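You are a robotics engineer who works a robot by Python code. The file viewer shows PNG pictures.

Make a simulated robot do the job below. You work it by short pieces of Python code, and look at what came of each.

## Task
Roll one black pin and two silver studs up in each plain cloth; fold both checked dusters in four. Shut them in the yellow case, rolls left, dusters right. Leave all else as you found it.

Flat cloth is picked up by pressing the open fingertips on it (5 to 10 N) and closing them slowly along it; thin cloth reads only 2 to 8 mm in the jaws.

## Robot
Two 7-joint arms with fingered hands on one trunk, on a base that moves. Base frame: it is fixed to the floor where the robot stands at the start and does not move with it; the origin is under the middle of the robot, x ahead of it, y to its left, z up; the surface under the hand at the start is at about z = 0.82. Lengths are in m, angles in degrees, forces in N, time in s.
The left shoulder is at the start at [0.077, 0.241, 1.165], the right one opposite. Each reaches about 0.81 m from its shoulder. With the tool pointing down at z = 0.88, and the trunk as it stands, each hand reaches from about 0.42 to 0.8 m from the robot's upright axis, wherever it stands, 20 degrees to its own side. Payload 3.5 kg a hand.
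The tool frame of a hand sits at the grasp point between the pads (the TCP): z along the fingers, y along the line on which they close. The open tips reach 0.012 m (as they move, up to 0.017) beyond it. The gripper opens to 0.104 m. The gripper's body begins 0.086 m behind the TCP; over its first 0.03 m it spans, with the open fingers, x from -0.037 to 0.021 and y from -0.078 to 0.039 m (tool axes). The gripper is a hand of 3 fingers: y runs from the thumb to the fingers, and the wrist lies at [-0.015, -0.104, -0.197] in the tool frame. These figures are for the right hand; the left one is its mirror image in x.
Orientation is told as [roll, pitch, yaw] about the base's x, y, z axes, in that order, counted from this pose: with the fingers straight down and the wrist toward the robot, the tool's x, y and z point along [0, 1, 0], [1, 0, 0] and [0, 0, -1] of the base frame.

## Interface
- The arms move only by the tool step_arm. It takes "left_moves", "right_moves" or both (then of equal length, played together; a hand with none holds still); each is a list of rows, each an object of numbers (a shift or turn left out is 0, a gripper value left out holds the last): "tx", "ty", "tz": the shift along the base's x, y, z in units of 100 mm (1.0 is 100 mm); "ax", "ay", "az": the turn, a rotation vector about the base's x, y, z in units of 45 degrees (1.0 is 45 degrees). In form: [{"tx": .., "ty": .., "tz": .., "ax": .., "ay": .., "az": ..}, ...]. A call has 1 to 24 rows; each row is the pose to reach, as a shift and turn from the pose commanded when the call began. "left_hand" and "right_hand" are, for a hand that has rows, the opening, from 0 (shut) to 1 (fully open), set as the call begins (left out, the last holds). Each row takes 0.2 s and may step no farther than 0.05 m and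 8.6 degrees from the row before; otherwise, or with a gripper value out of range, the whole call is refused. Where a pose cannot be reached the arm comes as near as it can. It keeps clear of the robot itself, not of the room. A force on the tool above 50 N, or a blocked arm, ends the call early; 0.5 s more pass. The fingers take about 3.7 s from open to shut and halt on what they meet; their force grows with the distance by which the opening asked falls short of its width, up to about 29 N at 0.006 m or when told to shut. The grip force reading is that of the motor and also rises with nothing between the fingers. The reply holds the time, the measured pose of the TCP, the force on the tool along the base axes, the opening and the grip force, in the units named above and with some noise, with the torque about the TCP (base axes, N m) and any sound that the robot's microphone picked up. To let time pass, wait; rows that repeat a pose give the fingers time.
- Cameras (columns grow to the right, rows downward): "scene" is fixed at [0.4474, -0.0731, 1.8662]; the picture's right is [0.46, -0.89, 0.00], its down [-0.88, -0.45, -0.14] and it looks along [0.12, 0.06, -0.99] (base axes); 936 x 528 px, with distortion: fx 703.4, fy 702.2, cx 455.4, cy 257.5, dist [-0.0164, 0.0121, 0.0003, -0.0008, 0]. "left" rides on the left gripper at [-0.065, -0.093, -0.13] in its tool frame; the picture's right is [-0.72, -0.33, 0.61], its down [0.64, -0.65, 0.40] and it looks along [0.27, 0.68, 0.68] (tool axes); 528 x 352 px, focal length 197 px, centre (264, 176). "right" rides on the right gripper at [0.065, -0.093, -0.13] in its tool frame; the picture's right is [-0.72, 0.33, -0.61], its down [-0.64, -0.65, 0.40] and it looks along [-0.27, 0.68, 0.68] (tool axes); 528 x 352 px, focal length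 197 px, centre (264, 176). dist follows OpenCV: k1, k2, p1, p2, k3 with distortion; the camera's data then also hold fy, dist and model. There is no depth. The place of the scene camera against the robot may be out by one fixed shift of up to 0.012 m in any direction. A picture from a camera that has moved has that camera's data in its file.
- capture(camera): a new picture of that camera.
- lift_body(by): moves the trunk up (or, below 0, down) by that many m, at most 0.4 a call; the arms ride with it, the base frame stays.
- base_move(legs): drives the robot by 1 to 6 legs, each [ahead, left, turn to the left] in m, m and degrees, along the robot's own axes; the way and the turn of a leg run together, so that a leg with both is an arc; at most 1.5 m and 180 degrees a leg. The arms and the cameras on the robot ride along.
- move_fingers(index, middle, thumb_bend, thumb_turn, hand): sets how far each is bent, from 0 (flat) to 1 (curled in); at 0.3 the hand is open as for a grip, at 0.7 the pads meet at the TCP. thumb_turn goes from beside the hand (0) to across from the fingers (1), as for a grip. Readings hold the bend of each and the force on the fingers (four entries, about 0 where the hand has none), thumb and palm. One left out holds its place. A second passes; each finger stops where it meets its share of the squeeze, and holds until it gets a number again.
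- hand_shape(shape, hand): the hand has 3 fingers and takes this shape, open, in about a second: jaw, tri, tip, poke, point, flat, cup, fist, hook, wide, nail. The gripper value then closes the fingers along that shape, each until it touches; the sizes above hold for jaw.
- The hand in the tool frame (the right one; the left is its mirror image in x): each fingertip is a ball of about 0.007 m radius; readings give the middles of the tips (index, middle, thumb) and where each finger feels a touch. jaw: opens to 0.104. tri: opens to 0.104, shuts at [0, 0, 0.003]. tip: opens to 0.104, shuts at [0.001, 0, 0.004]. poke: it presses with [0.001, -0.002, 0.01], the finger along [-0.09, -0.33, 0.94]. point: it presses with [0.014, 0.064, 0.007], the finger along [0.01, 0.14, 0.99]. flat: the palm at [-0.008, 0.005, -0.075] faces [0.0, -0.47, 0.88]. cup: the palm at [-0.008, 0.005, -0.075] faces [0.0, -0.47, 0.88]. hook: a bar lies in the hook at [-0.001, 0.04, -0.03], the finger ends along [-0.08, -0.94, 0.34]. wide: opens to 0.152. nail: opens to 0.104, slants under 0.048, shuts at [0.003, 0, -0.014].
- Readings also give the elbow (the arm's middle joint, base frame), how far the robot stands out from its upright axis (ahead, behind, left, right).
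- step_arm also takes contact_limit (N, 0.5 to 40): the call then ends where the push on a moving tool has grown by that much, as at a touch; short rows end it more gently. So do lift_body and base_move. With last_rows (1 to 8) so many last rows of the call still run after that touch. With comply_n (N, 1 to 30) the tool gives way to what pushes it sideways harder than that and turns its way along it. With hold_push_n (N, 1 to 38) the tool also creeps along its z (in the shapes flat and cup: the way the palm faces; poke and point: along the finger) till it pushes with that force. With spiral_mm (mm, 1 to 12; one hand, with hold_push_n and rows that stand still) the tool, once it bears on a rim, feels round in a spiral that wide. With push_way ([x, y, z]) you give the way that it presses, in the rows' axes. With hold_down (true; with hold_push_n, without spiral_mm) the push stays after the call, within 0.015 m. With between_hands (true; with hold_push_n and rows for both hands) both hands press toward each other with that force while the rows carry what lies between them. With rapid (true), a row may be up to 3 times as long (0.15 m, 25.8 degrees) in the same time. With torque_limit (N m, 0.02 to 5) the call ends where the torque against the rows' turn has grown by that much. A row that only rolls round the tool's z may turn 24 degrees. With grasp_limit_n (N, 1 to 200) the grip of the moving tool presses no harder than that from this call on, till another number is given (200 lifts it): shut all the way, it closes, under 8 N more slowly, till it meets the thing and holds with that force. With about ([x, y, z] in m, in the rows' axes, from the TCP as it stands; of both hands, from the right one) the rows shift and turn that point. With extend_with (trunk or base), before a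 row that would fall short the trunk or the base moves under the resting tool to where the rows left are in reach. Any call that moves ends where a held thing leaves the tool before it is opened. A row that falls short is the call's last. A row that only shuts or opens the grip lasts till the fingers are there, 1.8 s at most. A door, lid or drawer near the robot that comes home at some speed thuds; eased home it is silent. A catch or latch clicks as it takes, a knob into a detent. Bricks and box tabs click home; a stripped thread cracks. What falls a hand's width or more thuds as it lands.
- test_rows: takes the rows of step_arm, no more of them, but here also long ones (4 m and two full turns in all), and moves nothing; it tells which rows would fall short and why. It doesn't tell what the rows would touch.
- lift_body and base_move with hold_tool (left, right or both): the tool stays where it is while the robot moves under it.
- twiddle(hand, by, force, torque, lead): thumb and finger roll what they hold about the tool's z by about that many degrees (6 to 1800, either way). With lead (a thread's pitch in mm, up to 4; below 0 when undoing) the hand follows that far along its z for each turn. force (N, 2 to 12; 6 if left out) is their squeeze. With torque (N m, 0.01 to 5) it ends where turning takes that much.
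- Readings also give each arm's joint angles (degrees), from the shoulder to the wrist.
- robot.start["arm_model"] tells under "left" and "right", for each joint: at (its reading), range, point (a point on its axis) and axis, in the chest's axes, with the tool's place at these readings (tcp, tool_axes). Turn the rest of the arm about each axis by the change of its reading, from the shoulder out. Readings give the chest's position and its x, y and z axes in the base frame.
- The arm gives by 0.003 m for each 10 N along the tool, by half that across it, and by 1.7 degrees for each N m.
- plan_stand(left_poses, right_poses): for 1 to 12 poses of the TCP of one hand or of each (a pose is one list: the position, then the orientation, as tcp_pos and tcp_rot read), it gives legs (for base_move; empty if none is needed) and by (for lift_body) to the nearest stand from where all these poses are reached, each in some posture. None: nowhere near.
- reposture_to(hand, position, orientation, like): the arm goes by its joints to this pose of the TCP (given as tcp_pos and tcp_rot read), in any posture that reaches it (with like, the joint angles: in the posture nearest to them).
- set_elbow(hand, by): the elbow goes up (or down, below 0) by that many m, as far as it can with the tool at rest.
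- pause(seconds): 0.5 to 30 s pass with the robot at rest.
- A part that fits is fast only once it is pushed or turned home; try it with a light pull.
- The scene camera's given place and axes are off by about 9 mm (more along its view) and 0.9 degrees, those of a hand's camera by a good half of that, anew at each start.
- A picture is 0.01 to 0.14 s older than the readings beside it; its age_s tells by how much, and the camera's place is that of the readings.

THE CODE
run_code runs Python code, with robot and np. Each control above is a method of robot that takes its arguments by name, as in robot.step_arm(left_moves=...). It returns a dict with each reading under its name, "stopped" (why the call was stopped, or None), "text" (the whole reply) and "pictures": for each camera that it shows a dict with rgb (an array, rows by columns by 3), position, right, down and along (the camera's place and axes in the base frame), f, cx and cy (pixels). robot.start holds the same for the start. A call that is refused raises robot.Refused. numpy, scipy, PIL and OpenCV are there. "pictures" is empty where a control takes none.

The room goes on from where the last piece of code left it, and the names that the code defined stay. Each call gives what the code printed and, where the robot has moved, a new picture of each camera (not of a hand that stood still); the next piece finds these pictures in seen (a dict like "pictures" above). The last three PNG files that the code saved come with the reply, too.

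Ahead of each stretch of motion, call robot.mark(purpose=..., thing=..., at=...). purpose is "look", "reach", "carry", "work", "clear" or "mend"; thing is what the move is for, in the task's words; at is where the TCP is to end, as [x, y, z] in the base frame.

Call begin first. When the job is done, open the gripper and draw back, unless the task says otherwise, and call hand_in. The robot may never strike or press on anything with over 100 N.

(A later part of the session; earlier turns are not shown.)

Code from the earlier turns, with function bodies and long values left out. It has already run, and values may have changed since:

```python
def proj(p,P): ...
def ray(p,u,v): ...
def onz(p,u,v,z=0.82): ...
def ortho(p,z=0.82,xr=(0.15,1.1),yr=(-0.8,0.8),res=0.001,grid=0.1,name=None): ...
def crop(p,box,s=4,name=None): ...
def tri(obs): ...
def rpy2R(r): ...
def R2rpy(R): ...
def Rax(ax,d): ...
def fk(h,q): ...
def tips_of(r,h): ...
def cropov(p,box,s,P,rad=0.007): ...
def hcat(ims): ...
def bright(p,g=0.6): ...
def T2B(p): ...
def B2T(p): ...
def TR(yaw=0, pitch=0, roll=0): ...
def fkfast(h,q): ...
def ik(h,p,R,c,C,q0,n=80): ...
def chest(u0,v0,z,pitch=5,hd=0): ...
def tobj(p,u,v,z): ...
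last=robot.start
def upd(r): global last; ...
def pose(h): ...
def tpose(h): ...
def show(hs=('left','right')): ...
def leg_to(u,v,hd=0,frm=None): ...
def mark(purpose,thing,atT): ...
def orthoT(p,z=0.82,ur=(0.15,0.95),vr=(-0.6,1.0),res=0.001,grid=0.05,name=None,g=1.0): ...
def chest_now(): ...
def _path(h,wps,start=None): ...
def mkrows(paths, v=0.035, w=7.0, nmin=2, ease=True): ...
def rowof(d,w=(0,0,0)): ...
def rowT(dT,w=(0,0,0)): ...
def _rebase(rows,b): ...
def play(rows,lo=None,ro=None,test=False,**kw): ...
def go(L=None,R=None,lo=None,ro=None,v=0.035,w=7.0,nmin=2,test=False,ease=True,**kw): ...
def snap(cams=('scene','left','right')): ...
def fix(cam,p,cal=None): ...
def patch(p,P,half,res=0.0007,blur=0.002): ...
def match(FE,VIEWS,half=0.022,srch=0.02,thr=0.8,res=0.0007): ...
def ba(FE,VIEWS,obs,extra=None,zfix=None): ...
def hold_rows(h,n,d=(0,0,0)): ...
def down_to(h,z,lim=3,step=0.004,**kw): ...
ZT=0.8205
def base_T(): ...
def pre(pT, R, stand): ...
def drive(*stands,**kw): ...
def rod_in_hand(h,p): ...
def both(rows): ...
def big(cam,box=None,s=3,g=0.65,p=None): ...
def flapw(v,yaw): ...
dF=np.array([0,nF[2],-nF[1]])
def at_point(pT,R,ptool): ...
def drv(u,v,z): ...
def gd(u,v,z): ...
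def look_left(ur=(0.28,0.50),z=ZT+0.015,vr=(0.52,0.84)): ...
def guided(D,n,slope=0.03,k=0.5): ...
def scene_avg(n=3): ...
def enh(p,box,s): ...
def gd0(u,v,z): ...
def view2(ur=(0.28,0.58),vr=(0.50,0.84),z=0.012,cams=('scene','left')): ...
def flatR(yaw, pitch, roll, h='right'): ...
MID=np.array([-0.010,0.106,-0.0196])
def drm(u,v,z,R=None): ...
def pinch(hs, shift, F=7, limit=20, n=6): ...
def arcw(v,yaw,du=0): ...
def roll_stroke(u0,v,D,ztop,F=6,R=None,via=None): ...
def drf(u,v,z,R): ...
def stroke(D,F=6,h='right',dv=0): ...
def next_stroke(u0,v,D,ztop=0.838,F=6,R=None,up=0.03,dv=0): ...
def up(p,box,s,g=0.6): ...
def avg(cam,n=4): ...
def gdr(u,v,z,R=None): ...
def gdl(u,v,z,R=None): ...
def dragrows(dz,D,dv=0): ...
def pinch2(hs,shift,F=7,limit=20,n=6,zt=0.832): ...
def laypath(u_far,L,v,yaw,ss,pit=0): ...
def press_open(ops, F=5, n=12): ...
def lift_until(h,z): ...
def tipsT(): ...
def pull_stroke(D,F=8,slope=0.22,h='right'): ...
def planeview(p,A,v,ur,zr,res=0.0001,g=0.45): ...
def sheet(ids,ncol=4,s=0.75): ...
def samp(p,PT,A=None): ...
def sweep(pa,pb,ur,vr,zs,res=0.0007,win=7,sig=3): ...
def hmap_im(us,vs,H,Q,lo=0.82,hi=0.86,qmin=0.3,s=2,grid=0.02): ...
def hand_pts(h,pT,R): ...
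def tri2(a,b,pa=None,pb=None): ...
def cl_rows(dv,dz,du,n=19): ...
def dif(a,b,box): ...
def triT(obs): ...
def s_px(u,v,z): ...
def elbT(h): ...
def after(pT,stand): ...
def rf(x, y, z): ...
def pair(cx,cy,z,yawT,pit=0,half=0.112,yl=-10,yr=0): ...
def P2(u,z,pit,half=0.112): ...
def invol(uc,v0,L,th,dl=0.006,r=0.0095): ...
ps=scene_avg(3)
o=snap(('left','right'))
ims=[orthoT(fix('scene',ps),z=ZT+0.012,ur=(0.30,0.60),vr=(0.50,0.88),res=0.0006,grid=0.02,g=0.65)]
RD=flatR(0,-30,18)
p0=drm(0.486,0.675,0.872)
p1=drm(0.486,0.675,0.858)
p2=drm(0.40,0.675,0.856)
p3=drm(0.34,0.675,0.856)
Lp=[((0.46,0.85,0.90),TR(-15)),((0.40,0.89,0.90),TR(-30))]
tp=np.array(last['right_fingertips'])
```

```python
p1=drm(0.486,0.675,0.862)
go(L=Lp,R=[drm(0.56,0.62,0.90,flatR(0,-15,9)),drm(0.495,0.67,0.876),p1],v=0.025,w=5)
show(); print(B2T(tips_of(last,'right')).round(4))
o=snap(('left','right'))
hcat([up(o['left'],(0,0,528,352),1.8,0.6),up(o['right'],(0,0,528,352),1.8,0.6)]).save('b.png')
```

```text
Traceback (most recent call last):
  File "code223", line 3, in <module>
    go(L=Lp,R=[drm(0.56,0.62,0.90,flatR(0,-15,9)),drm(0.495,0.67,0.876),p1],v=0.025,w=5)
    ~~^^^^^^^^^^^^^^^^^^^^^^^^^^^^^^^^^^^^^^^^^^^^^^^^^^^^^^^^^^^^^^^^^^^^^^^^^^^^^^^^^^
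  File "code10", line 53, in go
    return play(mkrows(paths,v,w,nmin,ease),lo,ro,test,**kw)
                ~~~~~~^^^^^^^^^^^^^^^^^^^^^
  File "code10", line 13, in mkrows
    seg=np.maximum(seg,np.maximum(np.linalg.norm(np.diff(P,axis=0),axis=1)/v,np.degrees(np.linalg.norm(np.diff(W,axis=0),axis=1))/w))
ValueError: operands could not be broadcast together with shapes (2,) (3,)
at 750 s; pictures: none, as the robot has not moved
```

```python
Lp=[((0.47,0.845,0.90),TR(-15)),((0.41,0.885,0.90),TR(-28)),((0.40,0.89,0.90),TR(-30))]
go(L=Lp,R=[drm(0.56,0.62,0.90,flatR(0,-15,9)),drm(0.495,0.67,0.876),p1],v=0.025,w=5)
show(); print(B2T(tips_of(last,'right')).round(4))
o=snap(('left','right'))
hcat([up(o['left'],(0,0,528,352),1.8,0.6),up(o['right'],(0,0,528,352),1.8,0.6)]).save('b.png')
```

```text
left T [0.4003 0.8905 0.9005] ypr [-29.9  -0.4  -0.3] F [ 0.4 -1.5  0.9] open 0.021 grip 0.2 q [ 89  57 -91 105  68 -48  25]
right T [0.4029 0.7057 0.7982] ypr [ -9.5 -28.4  20.8] F [ 0.6 -0.5  0.3] open 0.0 grip 0.0 q [ 40   9 -68  90 -31 -62  93]
t 753.0 base [-0.1527  0.6661] 0.1 stopped None
[[0.4747 0.6963 0.8669]
 [0.4851 0.6742 0.8614]
 [0.4286 0.7233 0.8768]]
at 753 s; pictures: scene, right, left, b.png
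```

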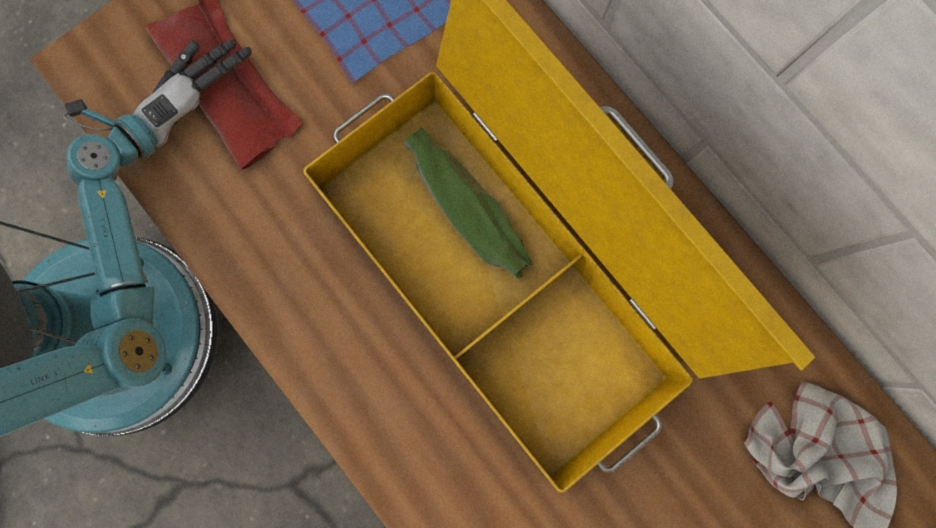

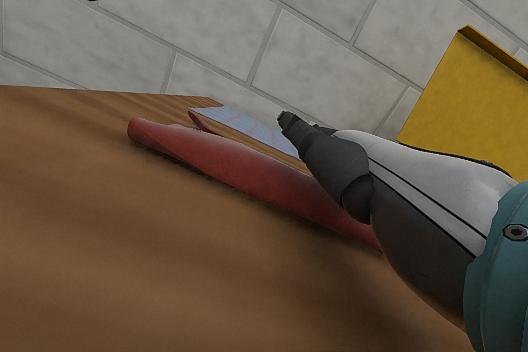

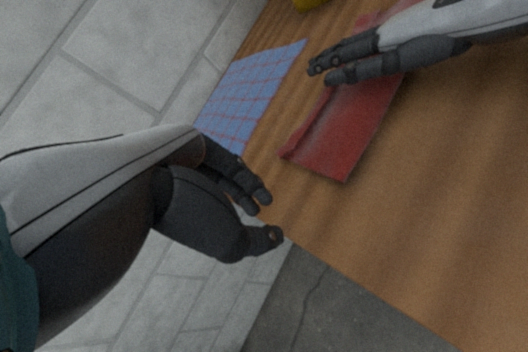

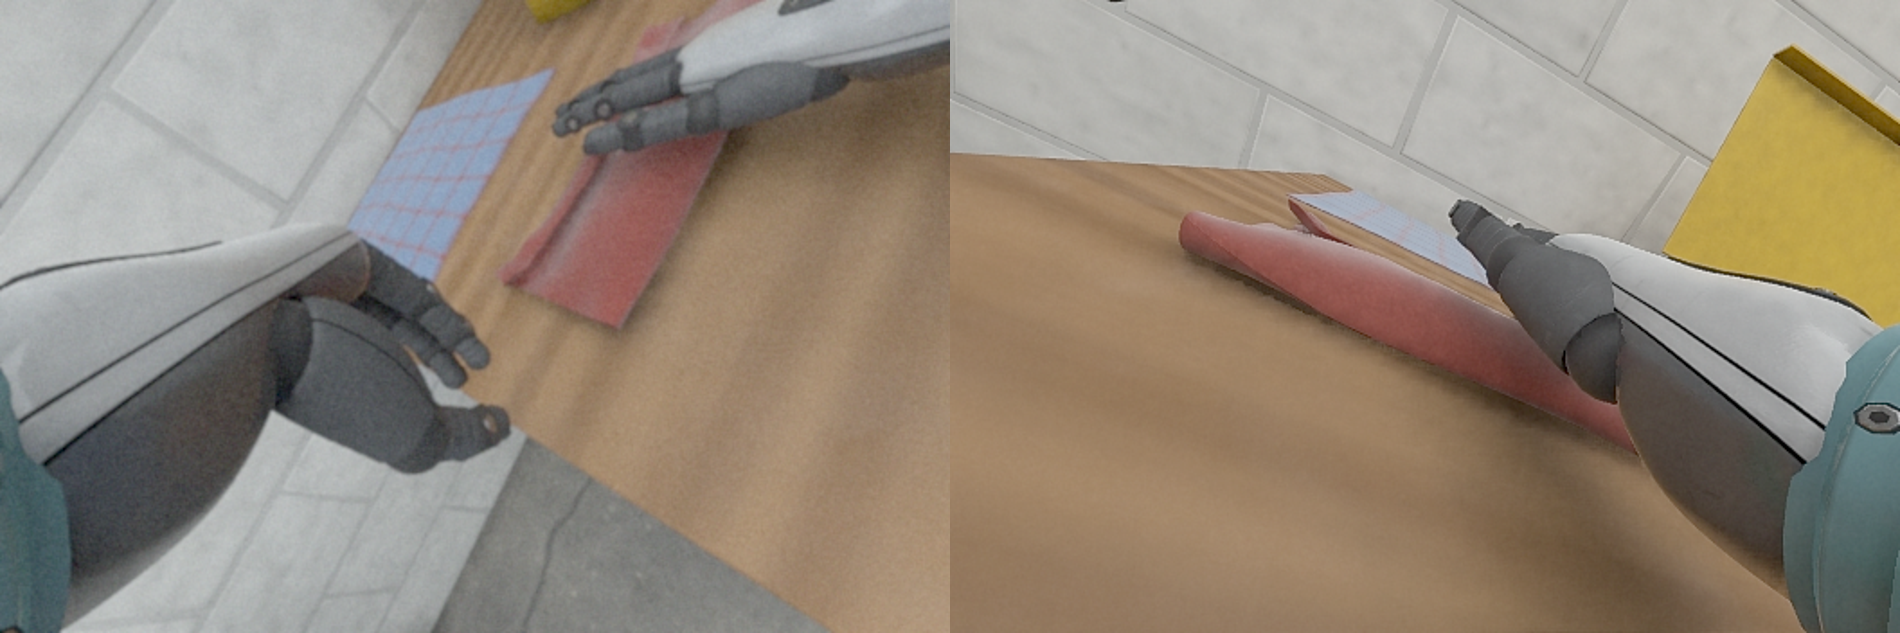

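```python
pl=fix('left',avg('left',5)); ps2=fix('scene',scene_avg(3)); pr=fix('right',avg('right',3))
ims=[orthoT(p,z=ZT+0.012,ur=(0.34,0.54),vr=(0.52,0.86),res=0.0004,grid=0.02,g=0.65) for p in (pl,ps2)]
hcat(ims).save('c.png')
up(pr,(100,80,330,220),6,0.6).save('b.png')
print(B2T(pl['position']),B2T(pr['position']))
```

```text
[0.2888 0.8802 1.0256] [0.2564 0.7486 0.8822]
at 753 s; pictures: c.png, b.png
```

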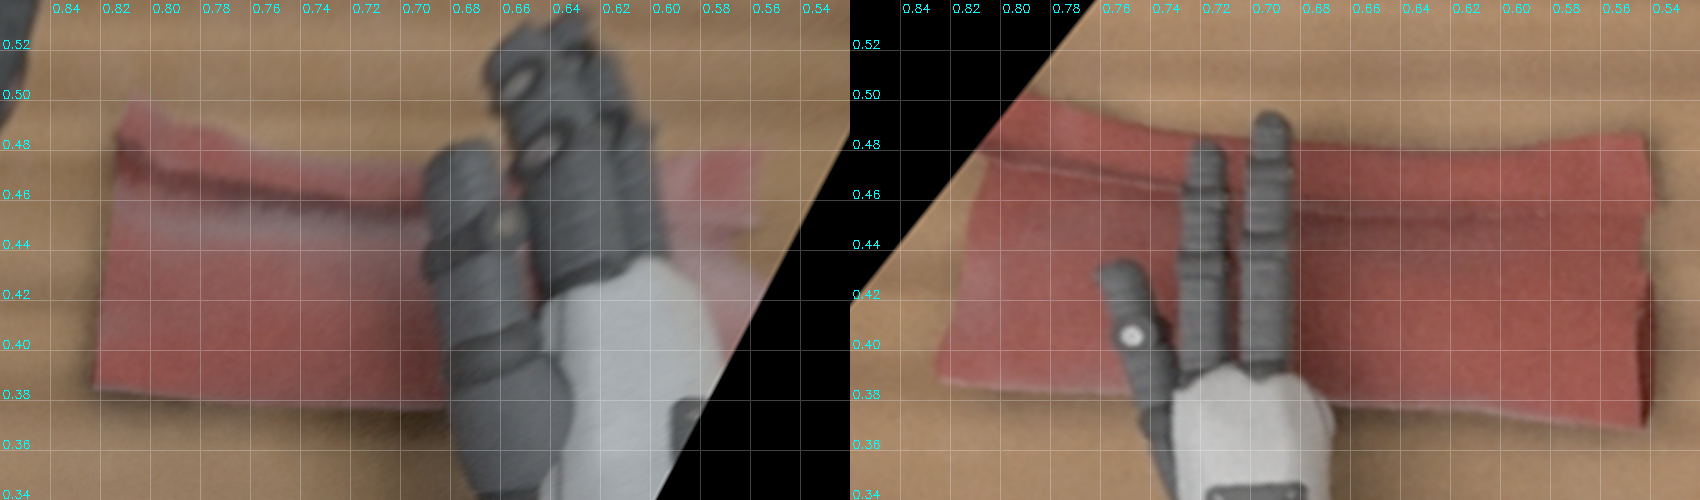

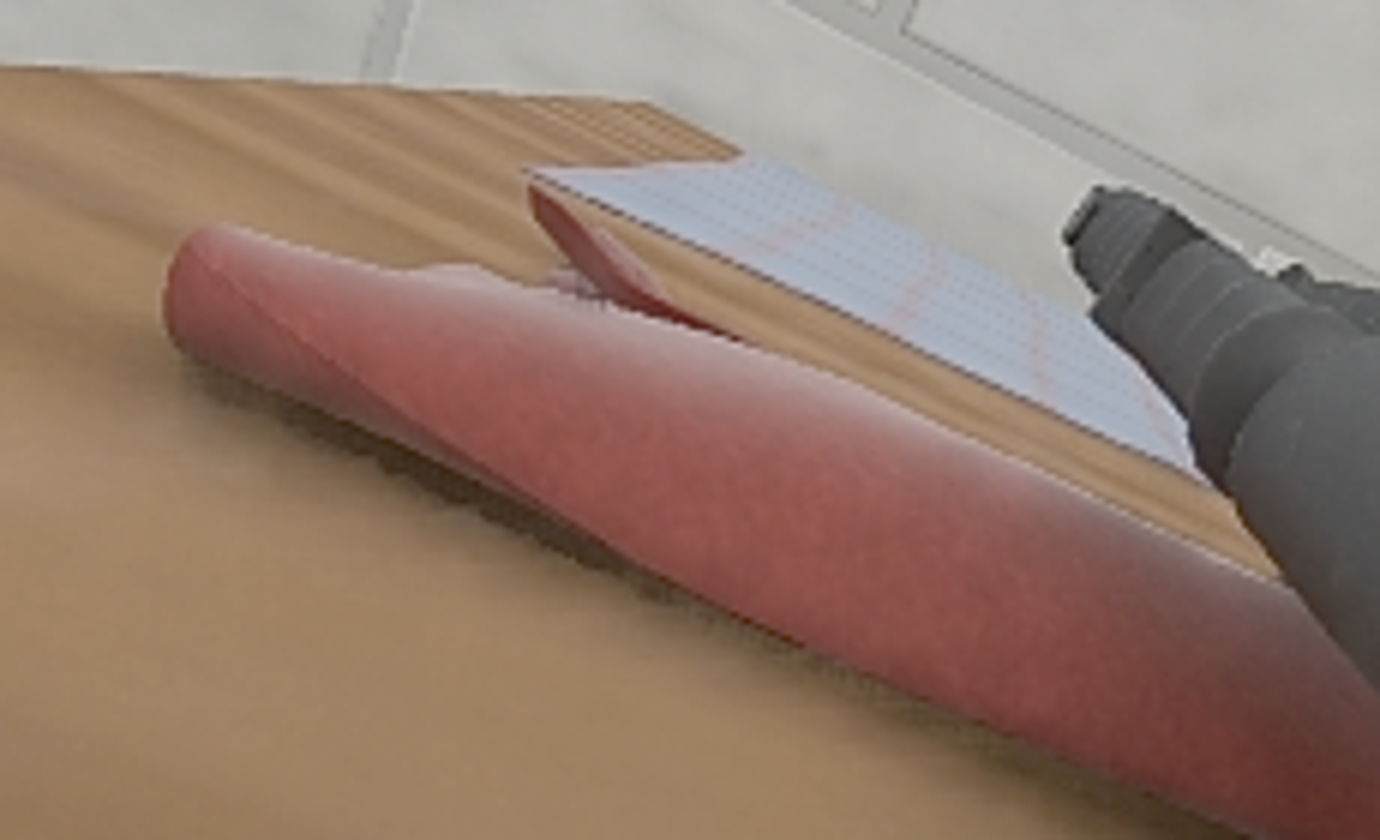

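```python
mark('work','red plain cloth',drm(0.40,0.675,0.853)[0])
play({'right':[rowT((0,0,-0.003)),rowT((0,0,-0.006)),rowT((0,0,-0.007)),rowT((0,0,-0.007))]},hold_push_n=7); show(['right']); print(B2T(tips_of(last,'right')).round(4), last['right_finger forces'])
pull_stroke(0.085,F=7,slope=0.2)
print(last['right_finger forces'])
pl=fix('left',avg('left',3)); ps2=fix('scene',scene_avg(3)); pr=fix('right',avg('right',2))
ims=[orthoT(p,z=ZT+0.012,ur=(0.28,0.50),vr=(0.52,0.86),res=0.0004,grid=0.02,g=0.65) for p in (pl,ps2)]
hcat(ims).save('c.png')
```

```text
right T [0.404  0.7085 0.7807] ypr [ -9.5 -28.4  20.7] F [ 0.4 -0.5  0.5] open 0.0 grip 0.0 q [ 39   8 -68  86 -34 -60  96]
t 754.3 base [-0.1527  0.6661] 0.1 stopped None
[[0.4758 0.6992 0.8494]
 [0.4861 0.6771 0.8439]
 [0.4297 0.7263 0.8593]] [0.1, 0.0, 0.1, 0.0, 0.1, 0.0]
right T [0.3214 0.7149 0.7746] ypr [ -9.1 -29.3  20.4] F [ 4.  -0.6  7.6] open 0.0 grip 0.0 q [ 29  10 -72  97 -43 -67  95]
t 758.4 base [-0.1527  0.6661] 0.1 stopped None
[0.4027 0.6841 0.8406] [-0.218  -0.1503  0.18  ]
[0.0, 0.0, 0.1, 0.0, 0.1, 0.1]
at 758 s; pictures: scene, right, c.png
```

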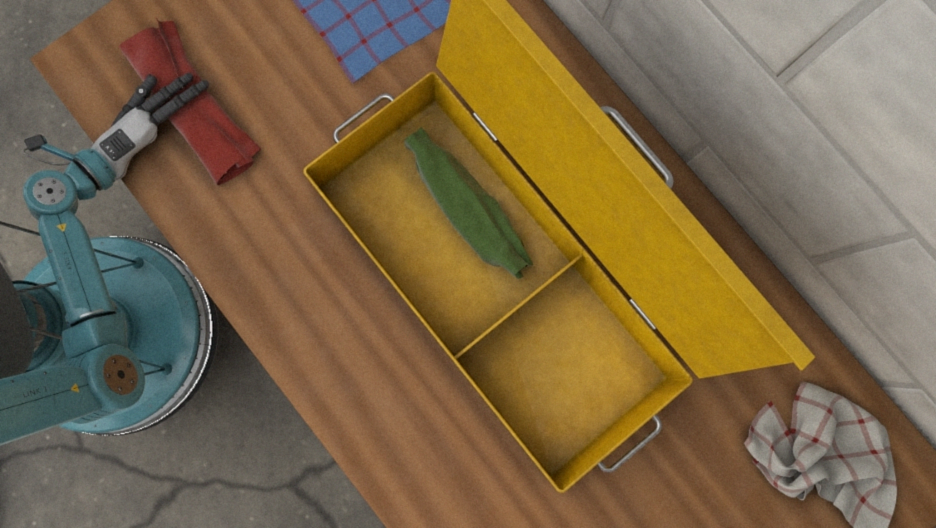

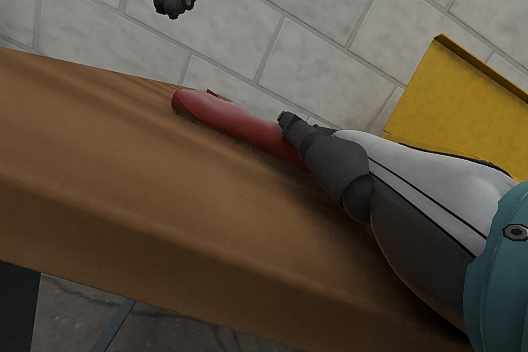

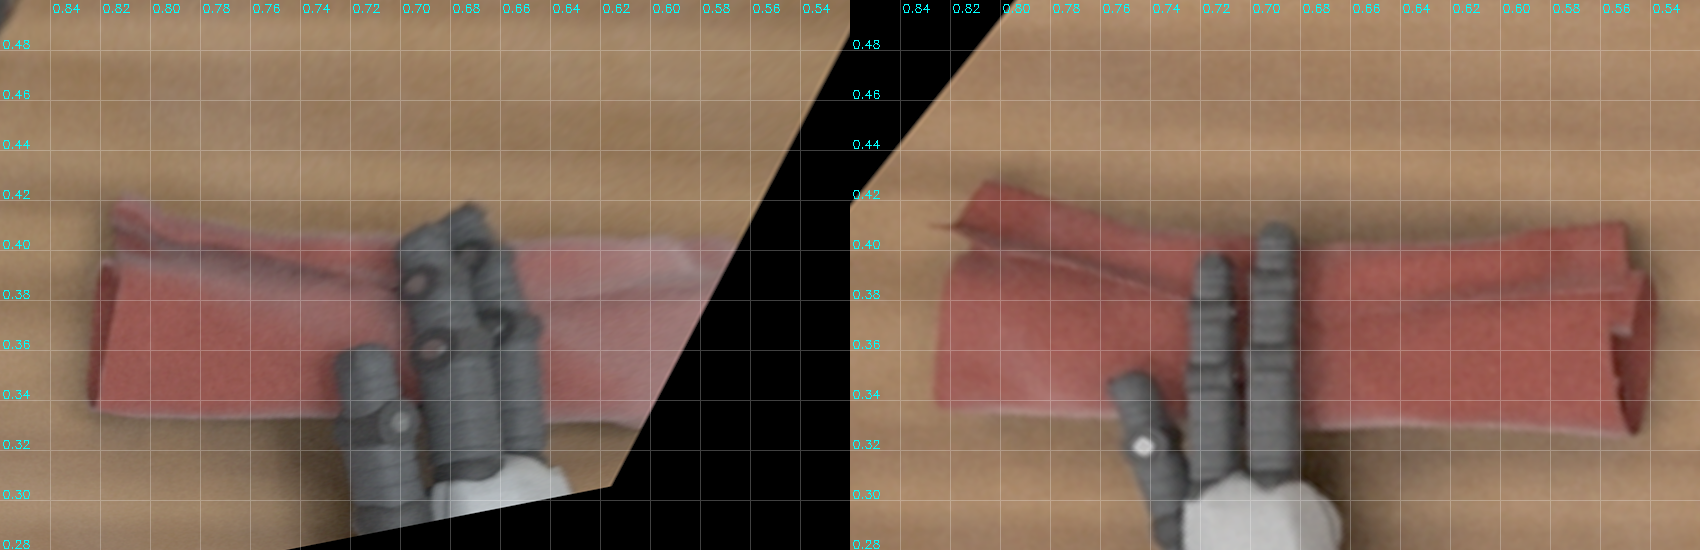

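```python
RP=flatR(0,-5,6)
q1=drm(0.352,0.675,0.862,RP)
mark('reach','hem of the red plain cloth',q1[0])
tp=np.array(last['right_fingertips']); print([(q1[0]+B2T(q1[1]@t)).round(4).tolist() for t in tp],{k:v.round(3) for k,v in hand_pts('right',*q1).items()})
path=[drm(0.40,0.684,0.862),drm(0.375,0.68,0.868,flatR(0,-17,12)),q1]
go(R=path,test=True)
go(R=[q1,drm(0.45,0.675,0.829,RP)],test=True)
```

```text
[[0.3429, 0.6967, 0.867], [0.3524, 0.6739, 0.8634], [0.303, 0.7256, 0.8899]] {'cam': array([0.147, 0.749, 0.962]), 'b1': array([0.279, 0.702, 0.939]), 'b2': array([0.163, 0.707, 0.929]), 'wrist': array([0.127, 0.664, 1.02 ]), 'tcp': array([0.249, 0.692, 0.835])}
7 rows: every row is in reach
right fingertips at the last pose, as now bent (base frame): [[0.592, 0.5, 0.862], [0.592, 0.475, 0.856], [0.567, 0.542, 0.885]]
10 rows: every row is in reach
right fingertips at the last pose, as now bent (base frame): [[0.682, 0.461, 0.829], [0.682, 0.435, 0.823], [0.657, 0.503, 0.852]]
at 758 s; pictures: scene
```

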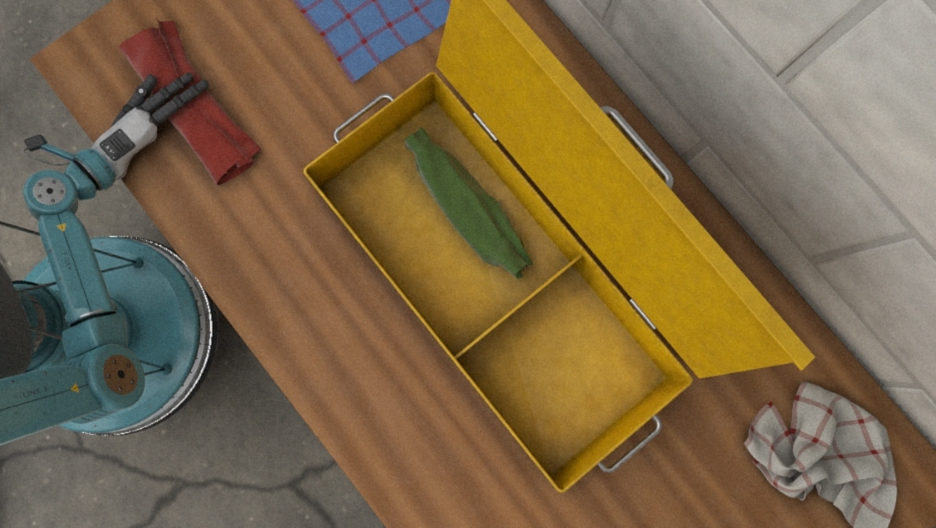

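```python
go(R=path,v=0.02,w=5); show(['right'])
pl=fix('left',avg('left',3)); ps2=fix('scene',scene_avg(3)); pr=fix('right',avg('right',2))
ims=[orthoT(p,z=ZT+0.016,ur=(0.28,0.50),vr=(0.52,0.86),res=0.0004,grid=0.02,g=0.65) for p in (pl,ps2)]
hcat(ims).save('c.png')
up(pr,(60,60,380,260),5,0.6).save('b.png')
```

```text
right T [0.2469 0.691  0.8305] ypr [-3.  -4.3  5.8] F [ 0.4  0.3 -0.6] open 0.0 grip 0.0 q [  31    5  -63  118  -14 -102   64]
t 760.6 base [-0.1527  0.6661] 0.1 stopped None
at 761 s; pictures: scene, right, c.png, b.png
```

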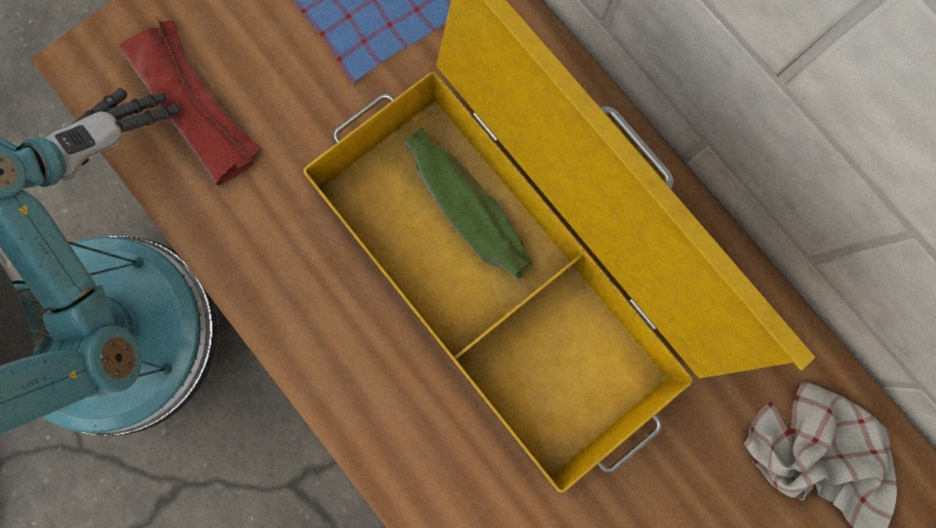

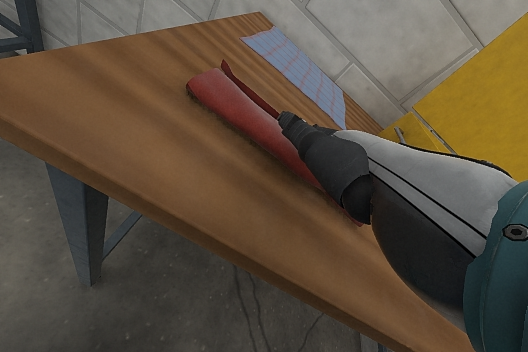

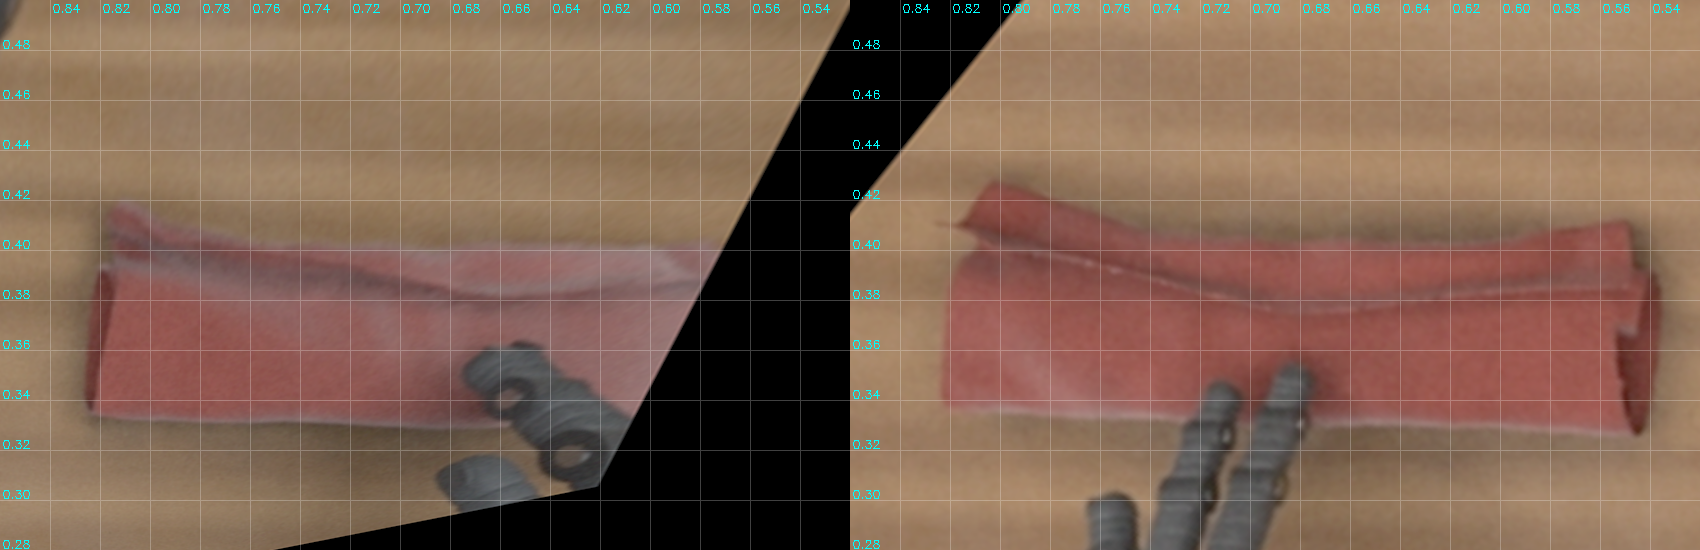

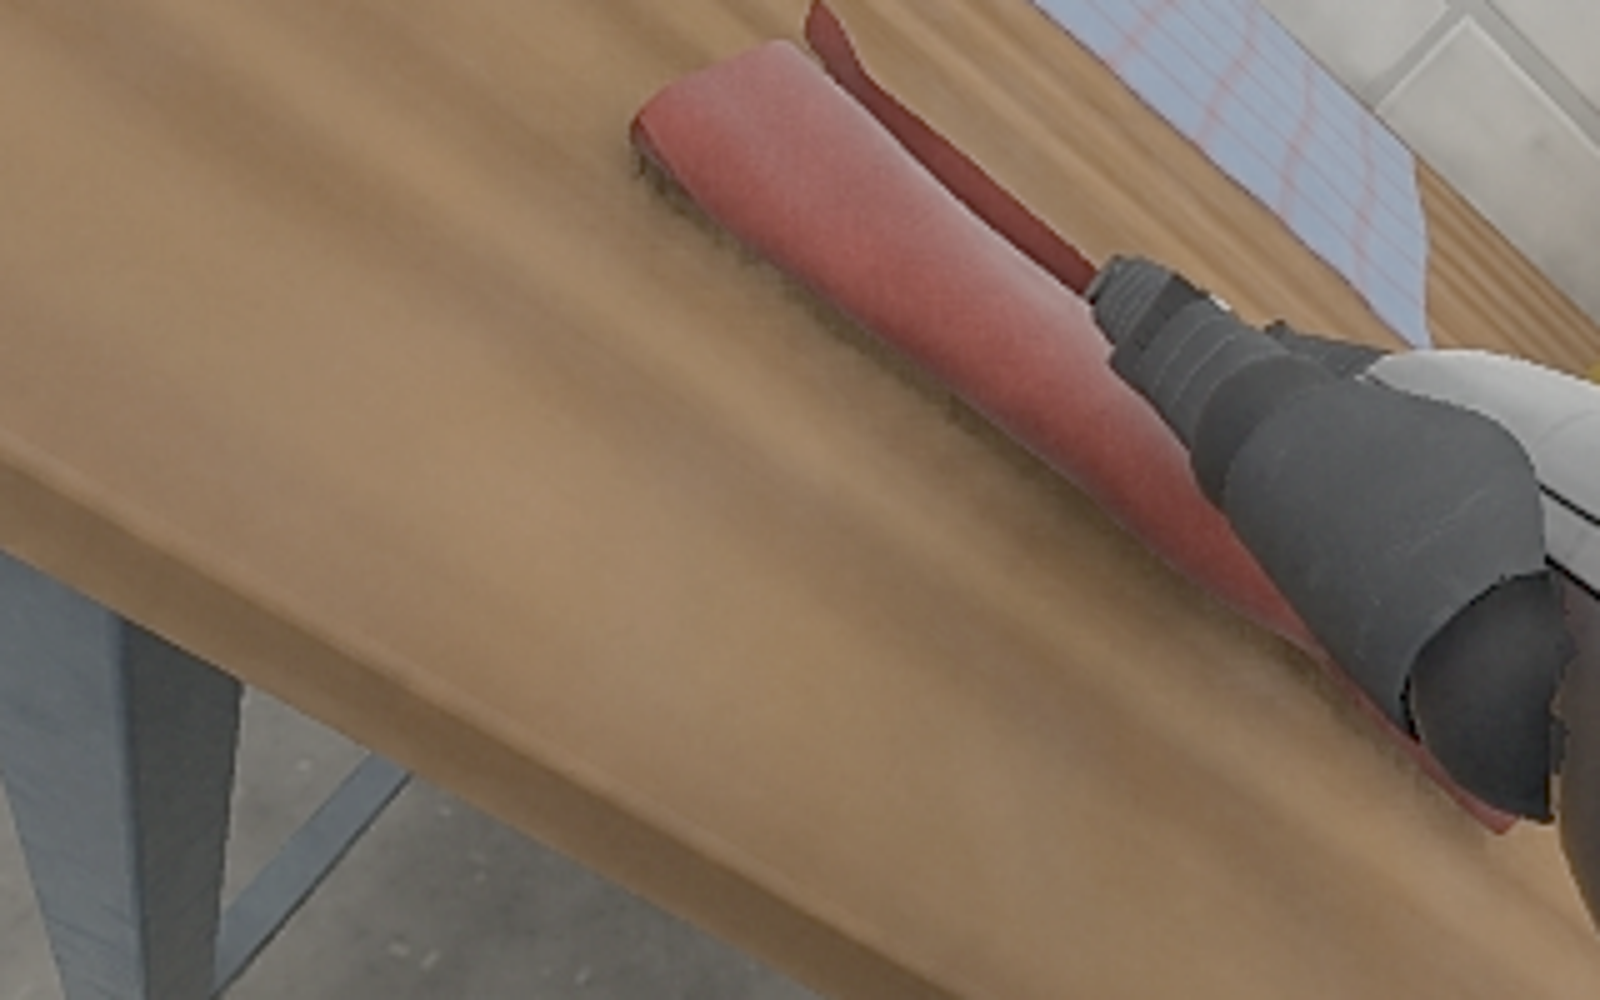

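```python
print(B2T(tips_of(last,'right')).round(4))
# hem edge in the right picture (crop origin 60,60; scale 5)
for x,y in [(822,2),(870,78),(960,145),(1040,215),(1095,268)]:
    o,d=ray(pr,60+x/5,60+y/5); oT,dT=B2T(o),B2T(d)
    best=None
    for t in np.arange(0.15,0.4,0.0005):
        P=oT+t*dT
        g=B2T(onz(ps2,*proj(ps2,T2B(P))[0],z=ZT+0.016))
        ue=np.interp(g[1],[0.56,0.62,0.66,0.68,0.70,0.74,0.78,0.80,0.825],[0.386,0.383,0.378,0.377,0.379,0.390,0.399,0.402,0.41])
        if best is None or abs(g[0]-ue)<best[0]: best=(abs(g[0]-ue),P)
    print(best[1].round(4))
# top of the roll
for x,y in [(790,42),(900,140),(1000,235),(1080,300)]:
    o,d=ray(pr,60+x/5,60+y/5); oT,dT=B2T(o),B2T(d); t=(0.385-oT[0])/dT[0]; print('roll horizon',(oT+t*dT).round(4))
```

```text
[[0.3414 0.6953 0.8621]
 [0.3465 0.6737 0.8524]
 [0.3018 0.7242 0.8855]]
[0.4086 0.8143 0.845 ]
[0.4018 0.7944 0.8406]
[0.3972 0.7666 0.8442]
[0.3916 0.7403 0.8459]
[0.3869 0.7213 0.8464]
roll horizon [0.385  0.8113 0.8427]
roll horizon [0.385  0.7785 0.8409]
roll horizon [0.385  0.7456 0.8379]
roll horizon [0.385  0.7192 0.8378]
at 761 s; pictures: none, as the robot has not moved
```

```python
t0=B2T(tips_of(last,'right'))[1]
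pts=[(0.355,0.8475),(0.364,0.8455),(0.373,0.845),(0.382,0.845),(0.391,0.8445),(0.40,0.843),(0.408,0.840),(0.416,0.836),(0.424,0.8325),(0.432,0.830),(0.440,0.8295),(0.446,0.8295)]
mark('work','hem of the red plain cloth',tpose('right')[0]+np.array([0.446-t0[0],0,0.8295-t0[2]]))
play({'right':[rowT((u-t0[0],0,z-t0[2])) for u,z in pts]},contact_limit=5); show(['right']); print(B2T(tips_of(last,'right')).round(4))
pl=fix('left',avg('left',3)); ps2=fix('scene',scene_avg(3)); pr=fix('right',avg('right',2))
ims=[orthoT(p,z=ZT+0.010,ur=(0.28,0.50),vr=(0.52,0.86),res=0.0004,grid=0.02,g=0.65) for p in (pl,ps2)]
hcat(ims).save('c.png')
```

```text
right T [0.3466 0.6915 0.8071] ypr [-3.1 -4.3  5.8] F [-0.2 -0.1 -0.4] open 0.0 grip 0.0 q [ 40   3 -56  98  -6 -87  62]
t 765.3 base [-0.1527  0.6661] 0.1 stopped None
[[0.4411 0.6957 0.8387]
 [0.4504 0.6727 0.8333]
 [0.4016 0.7246 0.8621]]
at 765 s; pictures: scene, right, c.png
```

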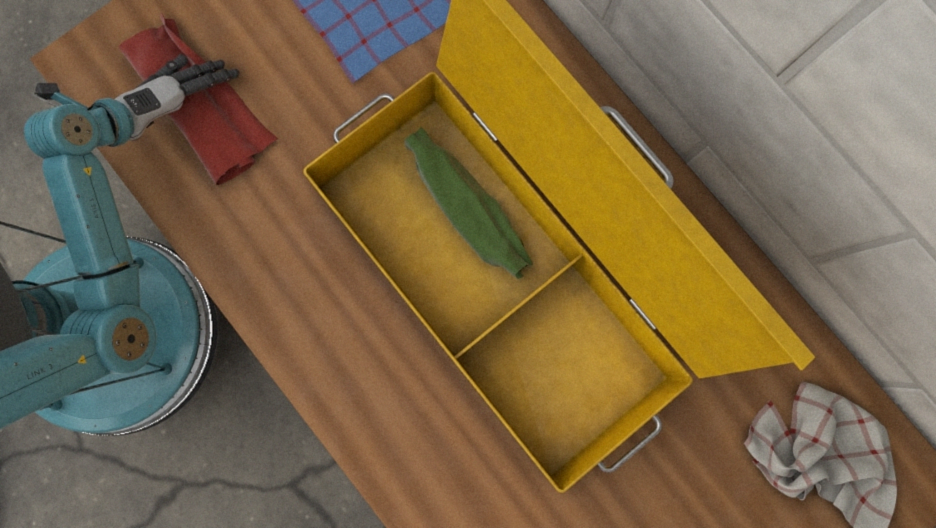

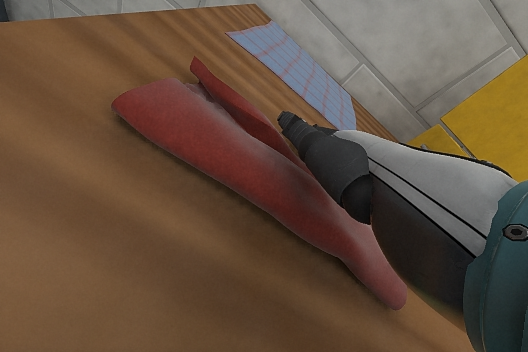

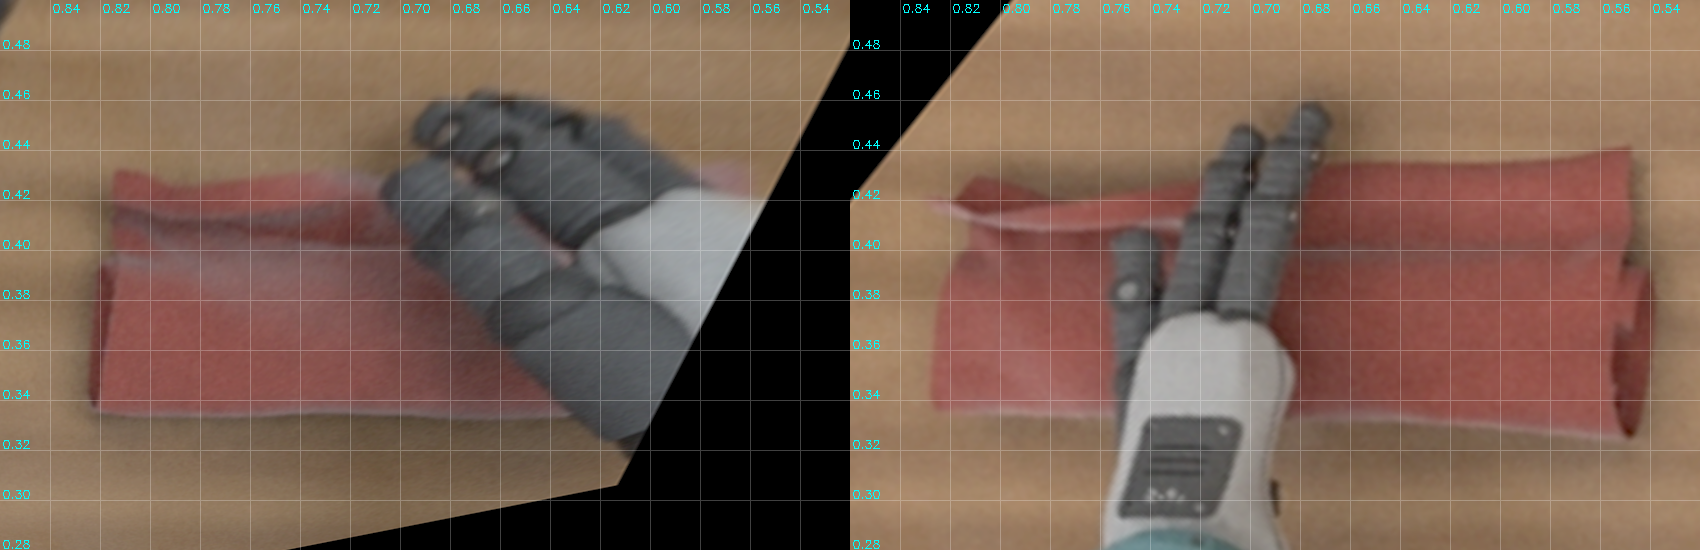

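```python
t0=B2T(tips_of(last,'right'))[1]; c0=tpose('right')[0]; Rn=pose('right')[1]
def tipat(u,v,z): return (c0+np.array([u,v,z])-t0,Rn)
mark('work','hem of the red plain cloth',tipat(0.445,0.765,0.829)[0])
go(R=[tipat(0.448,0.675,0.852),tipat(0.41,0.69,0.862),tipat(0.378,0.735,0.860),tipat(0.378,0.76,0.850)],v=0.018)
t1=B2T(tips_of(last,'right'))[1]; print(t1)
pl=fix('left',avg('left',2)); ps2=fix('scene',scene_avg(2))
ims=[orthoT(p,z=ZT+0.010,ur=(0.28,0.50),vr=(0.52,0.86),res=0.0004,grid=0.02,g=0.65) for p in (pl,ps2)]
hcat(ims).save('c.png')
```

```text
[0.3773 0.7594 0.8499]
at 768 s; pictures: scene, right, c.png
```

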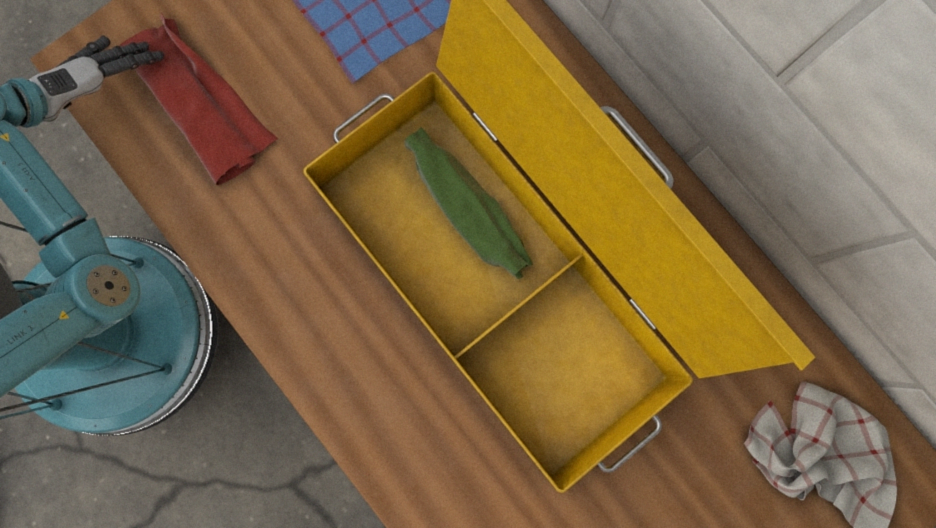

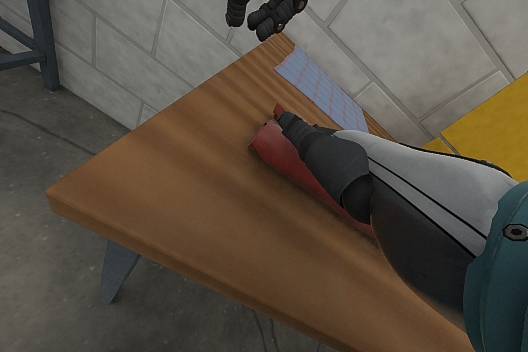

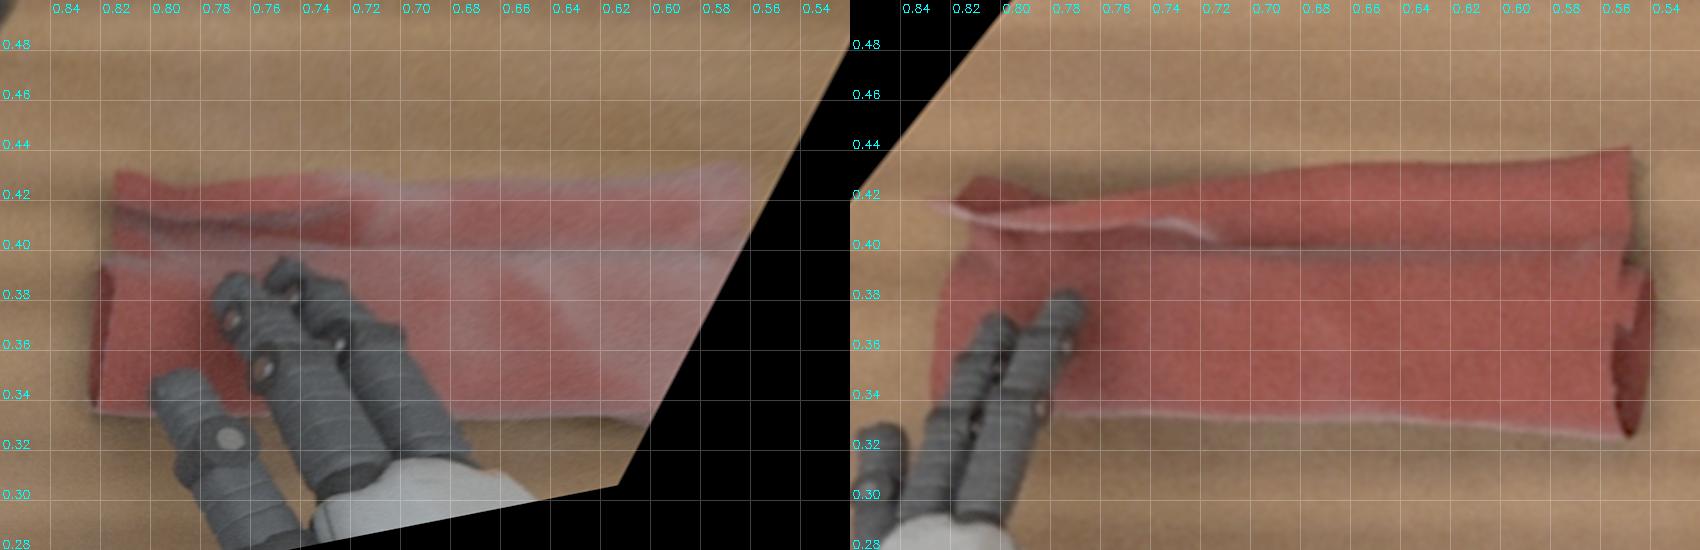

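```python
pts=[(0.386,0.846),(0.395,0.843),(0.404,0.840),(0.412,0.836),(0.419,0.832),(0.426,0.829),(0.433,0.828),(0.440,0.828),(0.446,0.828)]
play({'right':[rowT((u-t1[0],0.004*(i+1)/len(pts),z-t1[2])) for i,(u,z) in enumerate(pts)]},contact_limit=5); show(['right']); print(B2T(tips_of(last,'right')).round(4))
pl=fix('left',avg('left',3)); ps2=fix('scene',scene_avg(3))
ims=[orthoT(p,z=ZT+0.010,ur=(0.28,0.50),vr=(0.52,0.86),res=0.0004,grid=0.02,g=0.65) for p in (pl,ps2)]
hcat(ims).save('c.png')
```

```text
right T [0.3425 0.7827 0.8018] ypr [-3.2 -4.4  5.7] F [-0.4 -0.2 -0.2] open 0.0 grip 0.2 q [ 64  -5 -85  81  13 -85  90]
t 771.1 base [-0.1527  0.6661] 0.1 stopped None
[[0.437  0.7867 0.8336]
 [0.4463 0.7637 0.8282]
 [0.3975 0.8158 0.8569]]
at 771 s; pictures: scene, right, c.png
```

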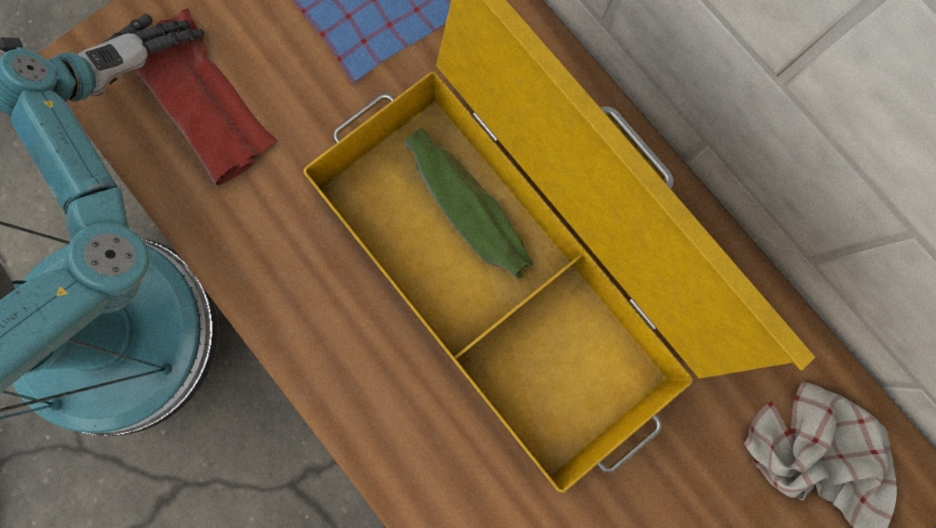

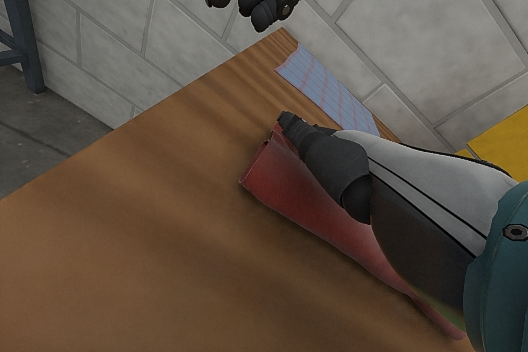

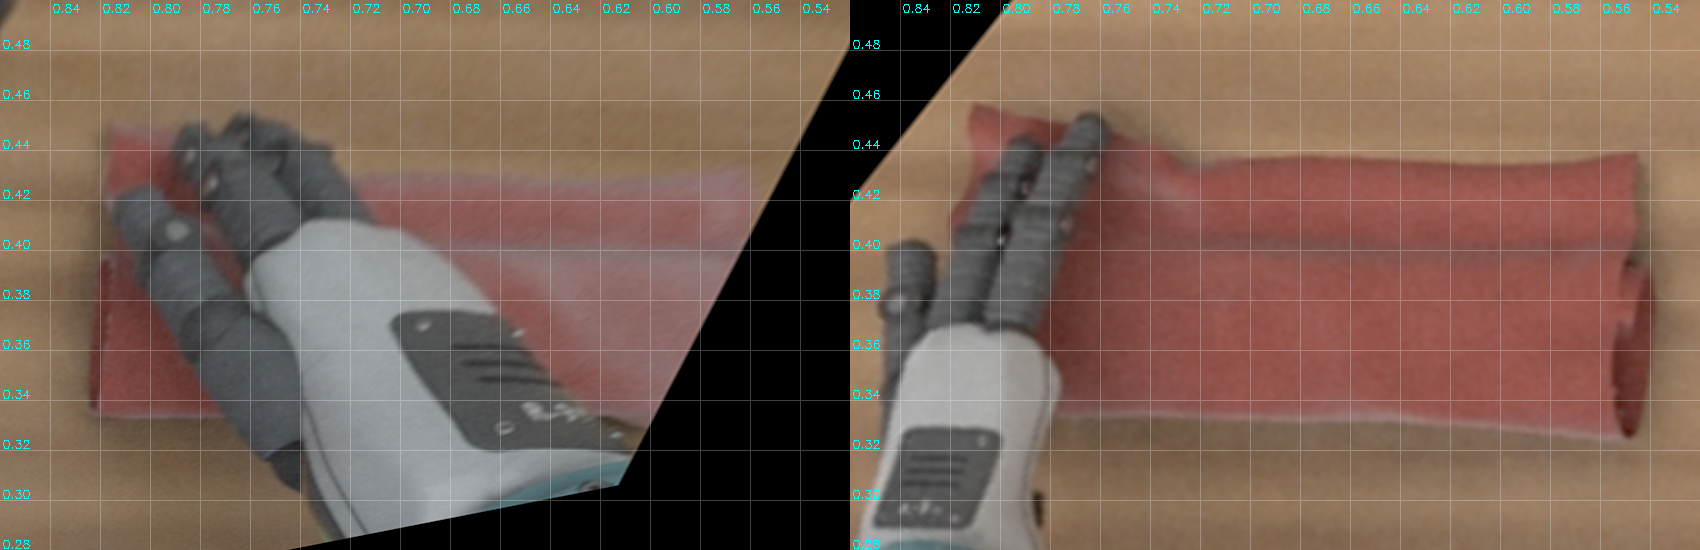

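```python
p1=drm(0.44,0.675,0.851)
path=[tipat(0.448,0.76,0.855),drm(0.445,0.71,0.868,flatR(0,-20,13)),p1]
t=go(R=path+[drm(0.355,0.68,0.84)],test=True)
if 'every row' in t:
    mark('reach','red plain cloth',p1[0])
    go(R=path,v=0.02,w=5); show(['right']); print(B2T(tips_of(last,'right')).round(4))
    mark('work','red plain cloth',drm(0.36,0.68,0.842)[0])
    play({'right':[rowT((0,0,-0.003)),rowT((0,0,-0.004))]},hold_push_n=7); show(['right'])
    pull_stroke(0.08,F=7,slope=0.2)
    pl=fix('left',avg('left',3)); ps2=fix('scene',scene_avg(3))
    ims=[orthoT(p,z=ZT+0.012,ur=(0.22,0.44),vr=(0.52,0.86),res=0.0004,grid=0.02,g=0.65) for p in (pl,ps2)]
    hcat(ims).save('c.png')
```

```text
9 rows: every row is in reach
right fingertips at the last pose, as now bent (base frame): [[0.597, 0.504, 0.845], [0.598, 0.479, 0.839], [0.566, 0.547, 0.855]]
right T [0.3571 0.7058 0.7876] ypr [ -9.4 -28.3  20.4] F [ 0.5 -0.1  0.2] open 0.0 grip 0.1 q [ 58  13 -98  96 -22 -78 116]
t 773.2 base [-0.1527  0.6661] 0.1 stopped None
[[0.4291 0.6967 0.8562]
 [0.44   0.6744 0.8507]
 [0.383  0.7238 0.866 ]]
right T [0.3576 0.7067 0.7779] ypr [ -9.4 -28.2  20.4] F [ 0.8 -0.6  0.6] open 0.0 grip 0.2 q [ 57  13 -98  94 -23 -77 117]
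t 774.2 base [-0.1527  0.6661] 0.1 stopped None
right T [0.2807 0.7117 0.7747] ypr [ -9.3 -29.2  20.4] F [ 4.6 -0.4  8.7] open 0.0 grip 0.0 q [  49   13 -101  103  -32  -88  115]
t 777.9 base [-0.1527  0.6661] 0.1 stopped None
[0.3628 0.6812 0.8408] [-0.2832 -0.2008  0.14  ]
at 778 s; pictures: scene, right, c.png
```

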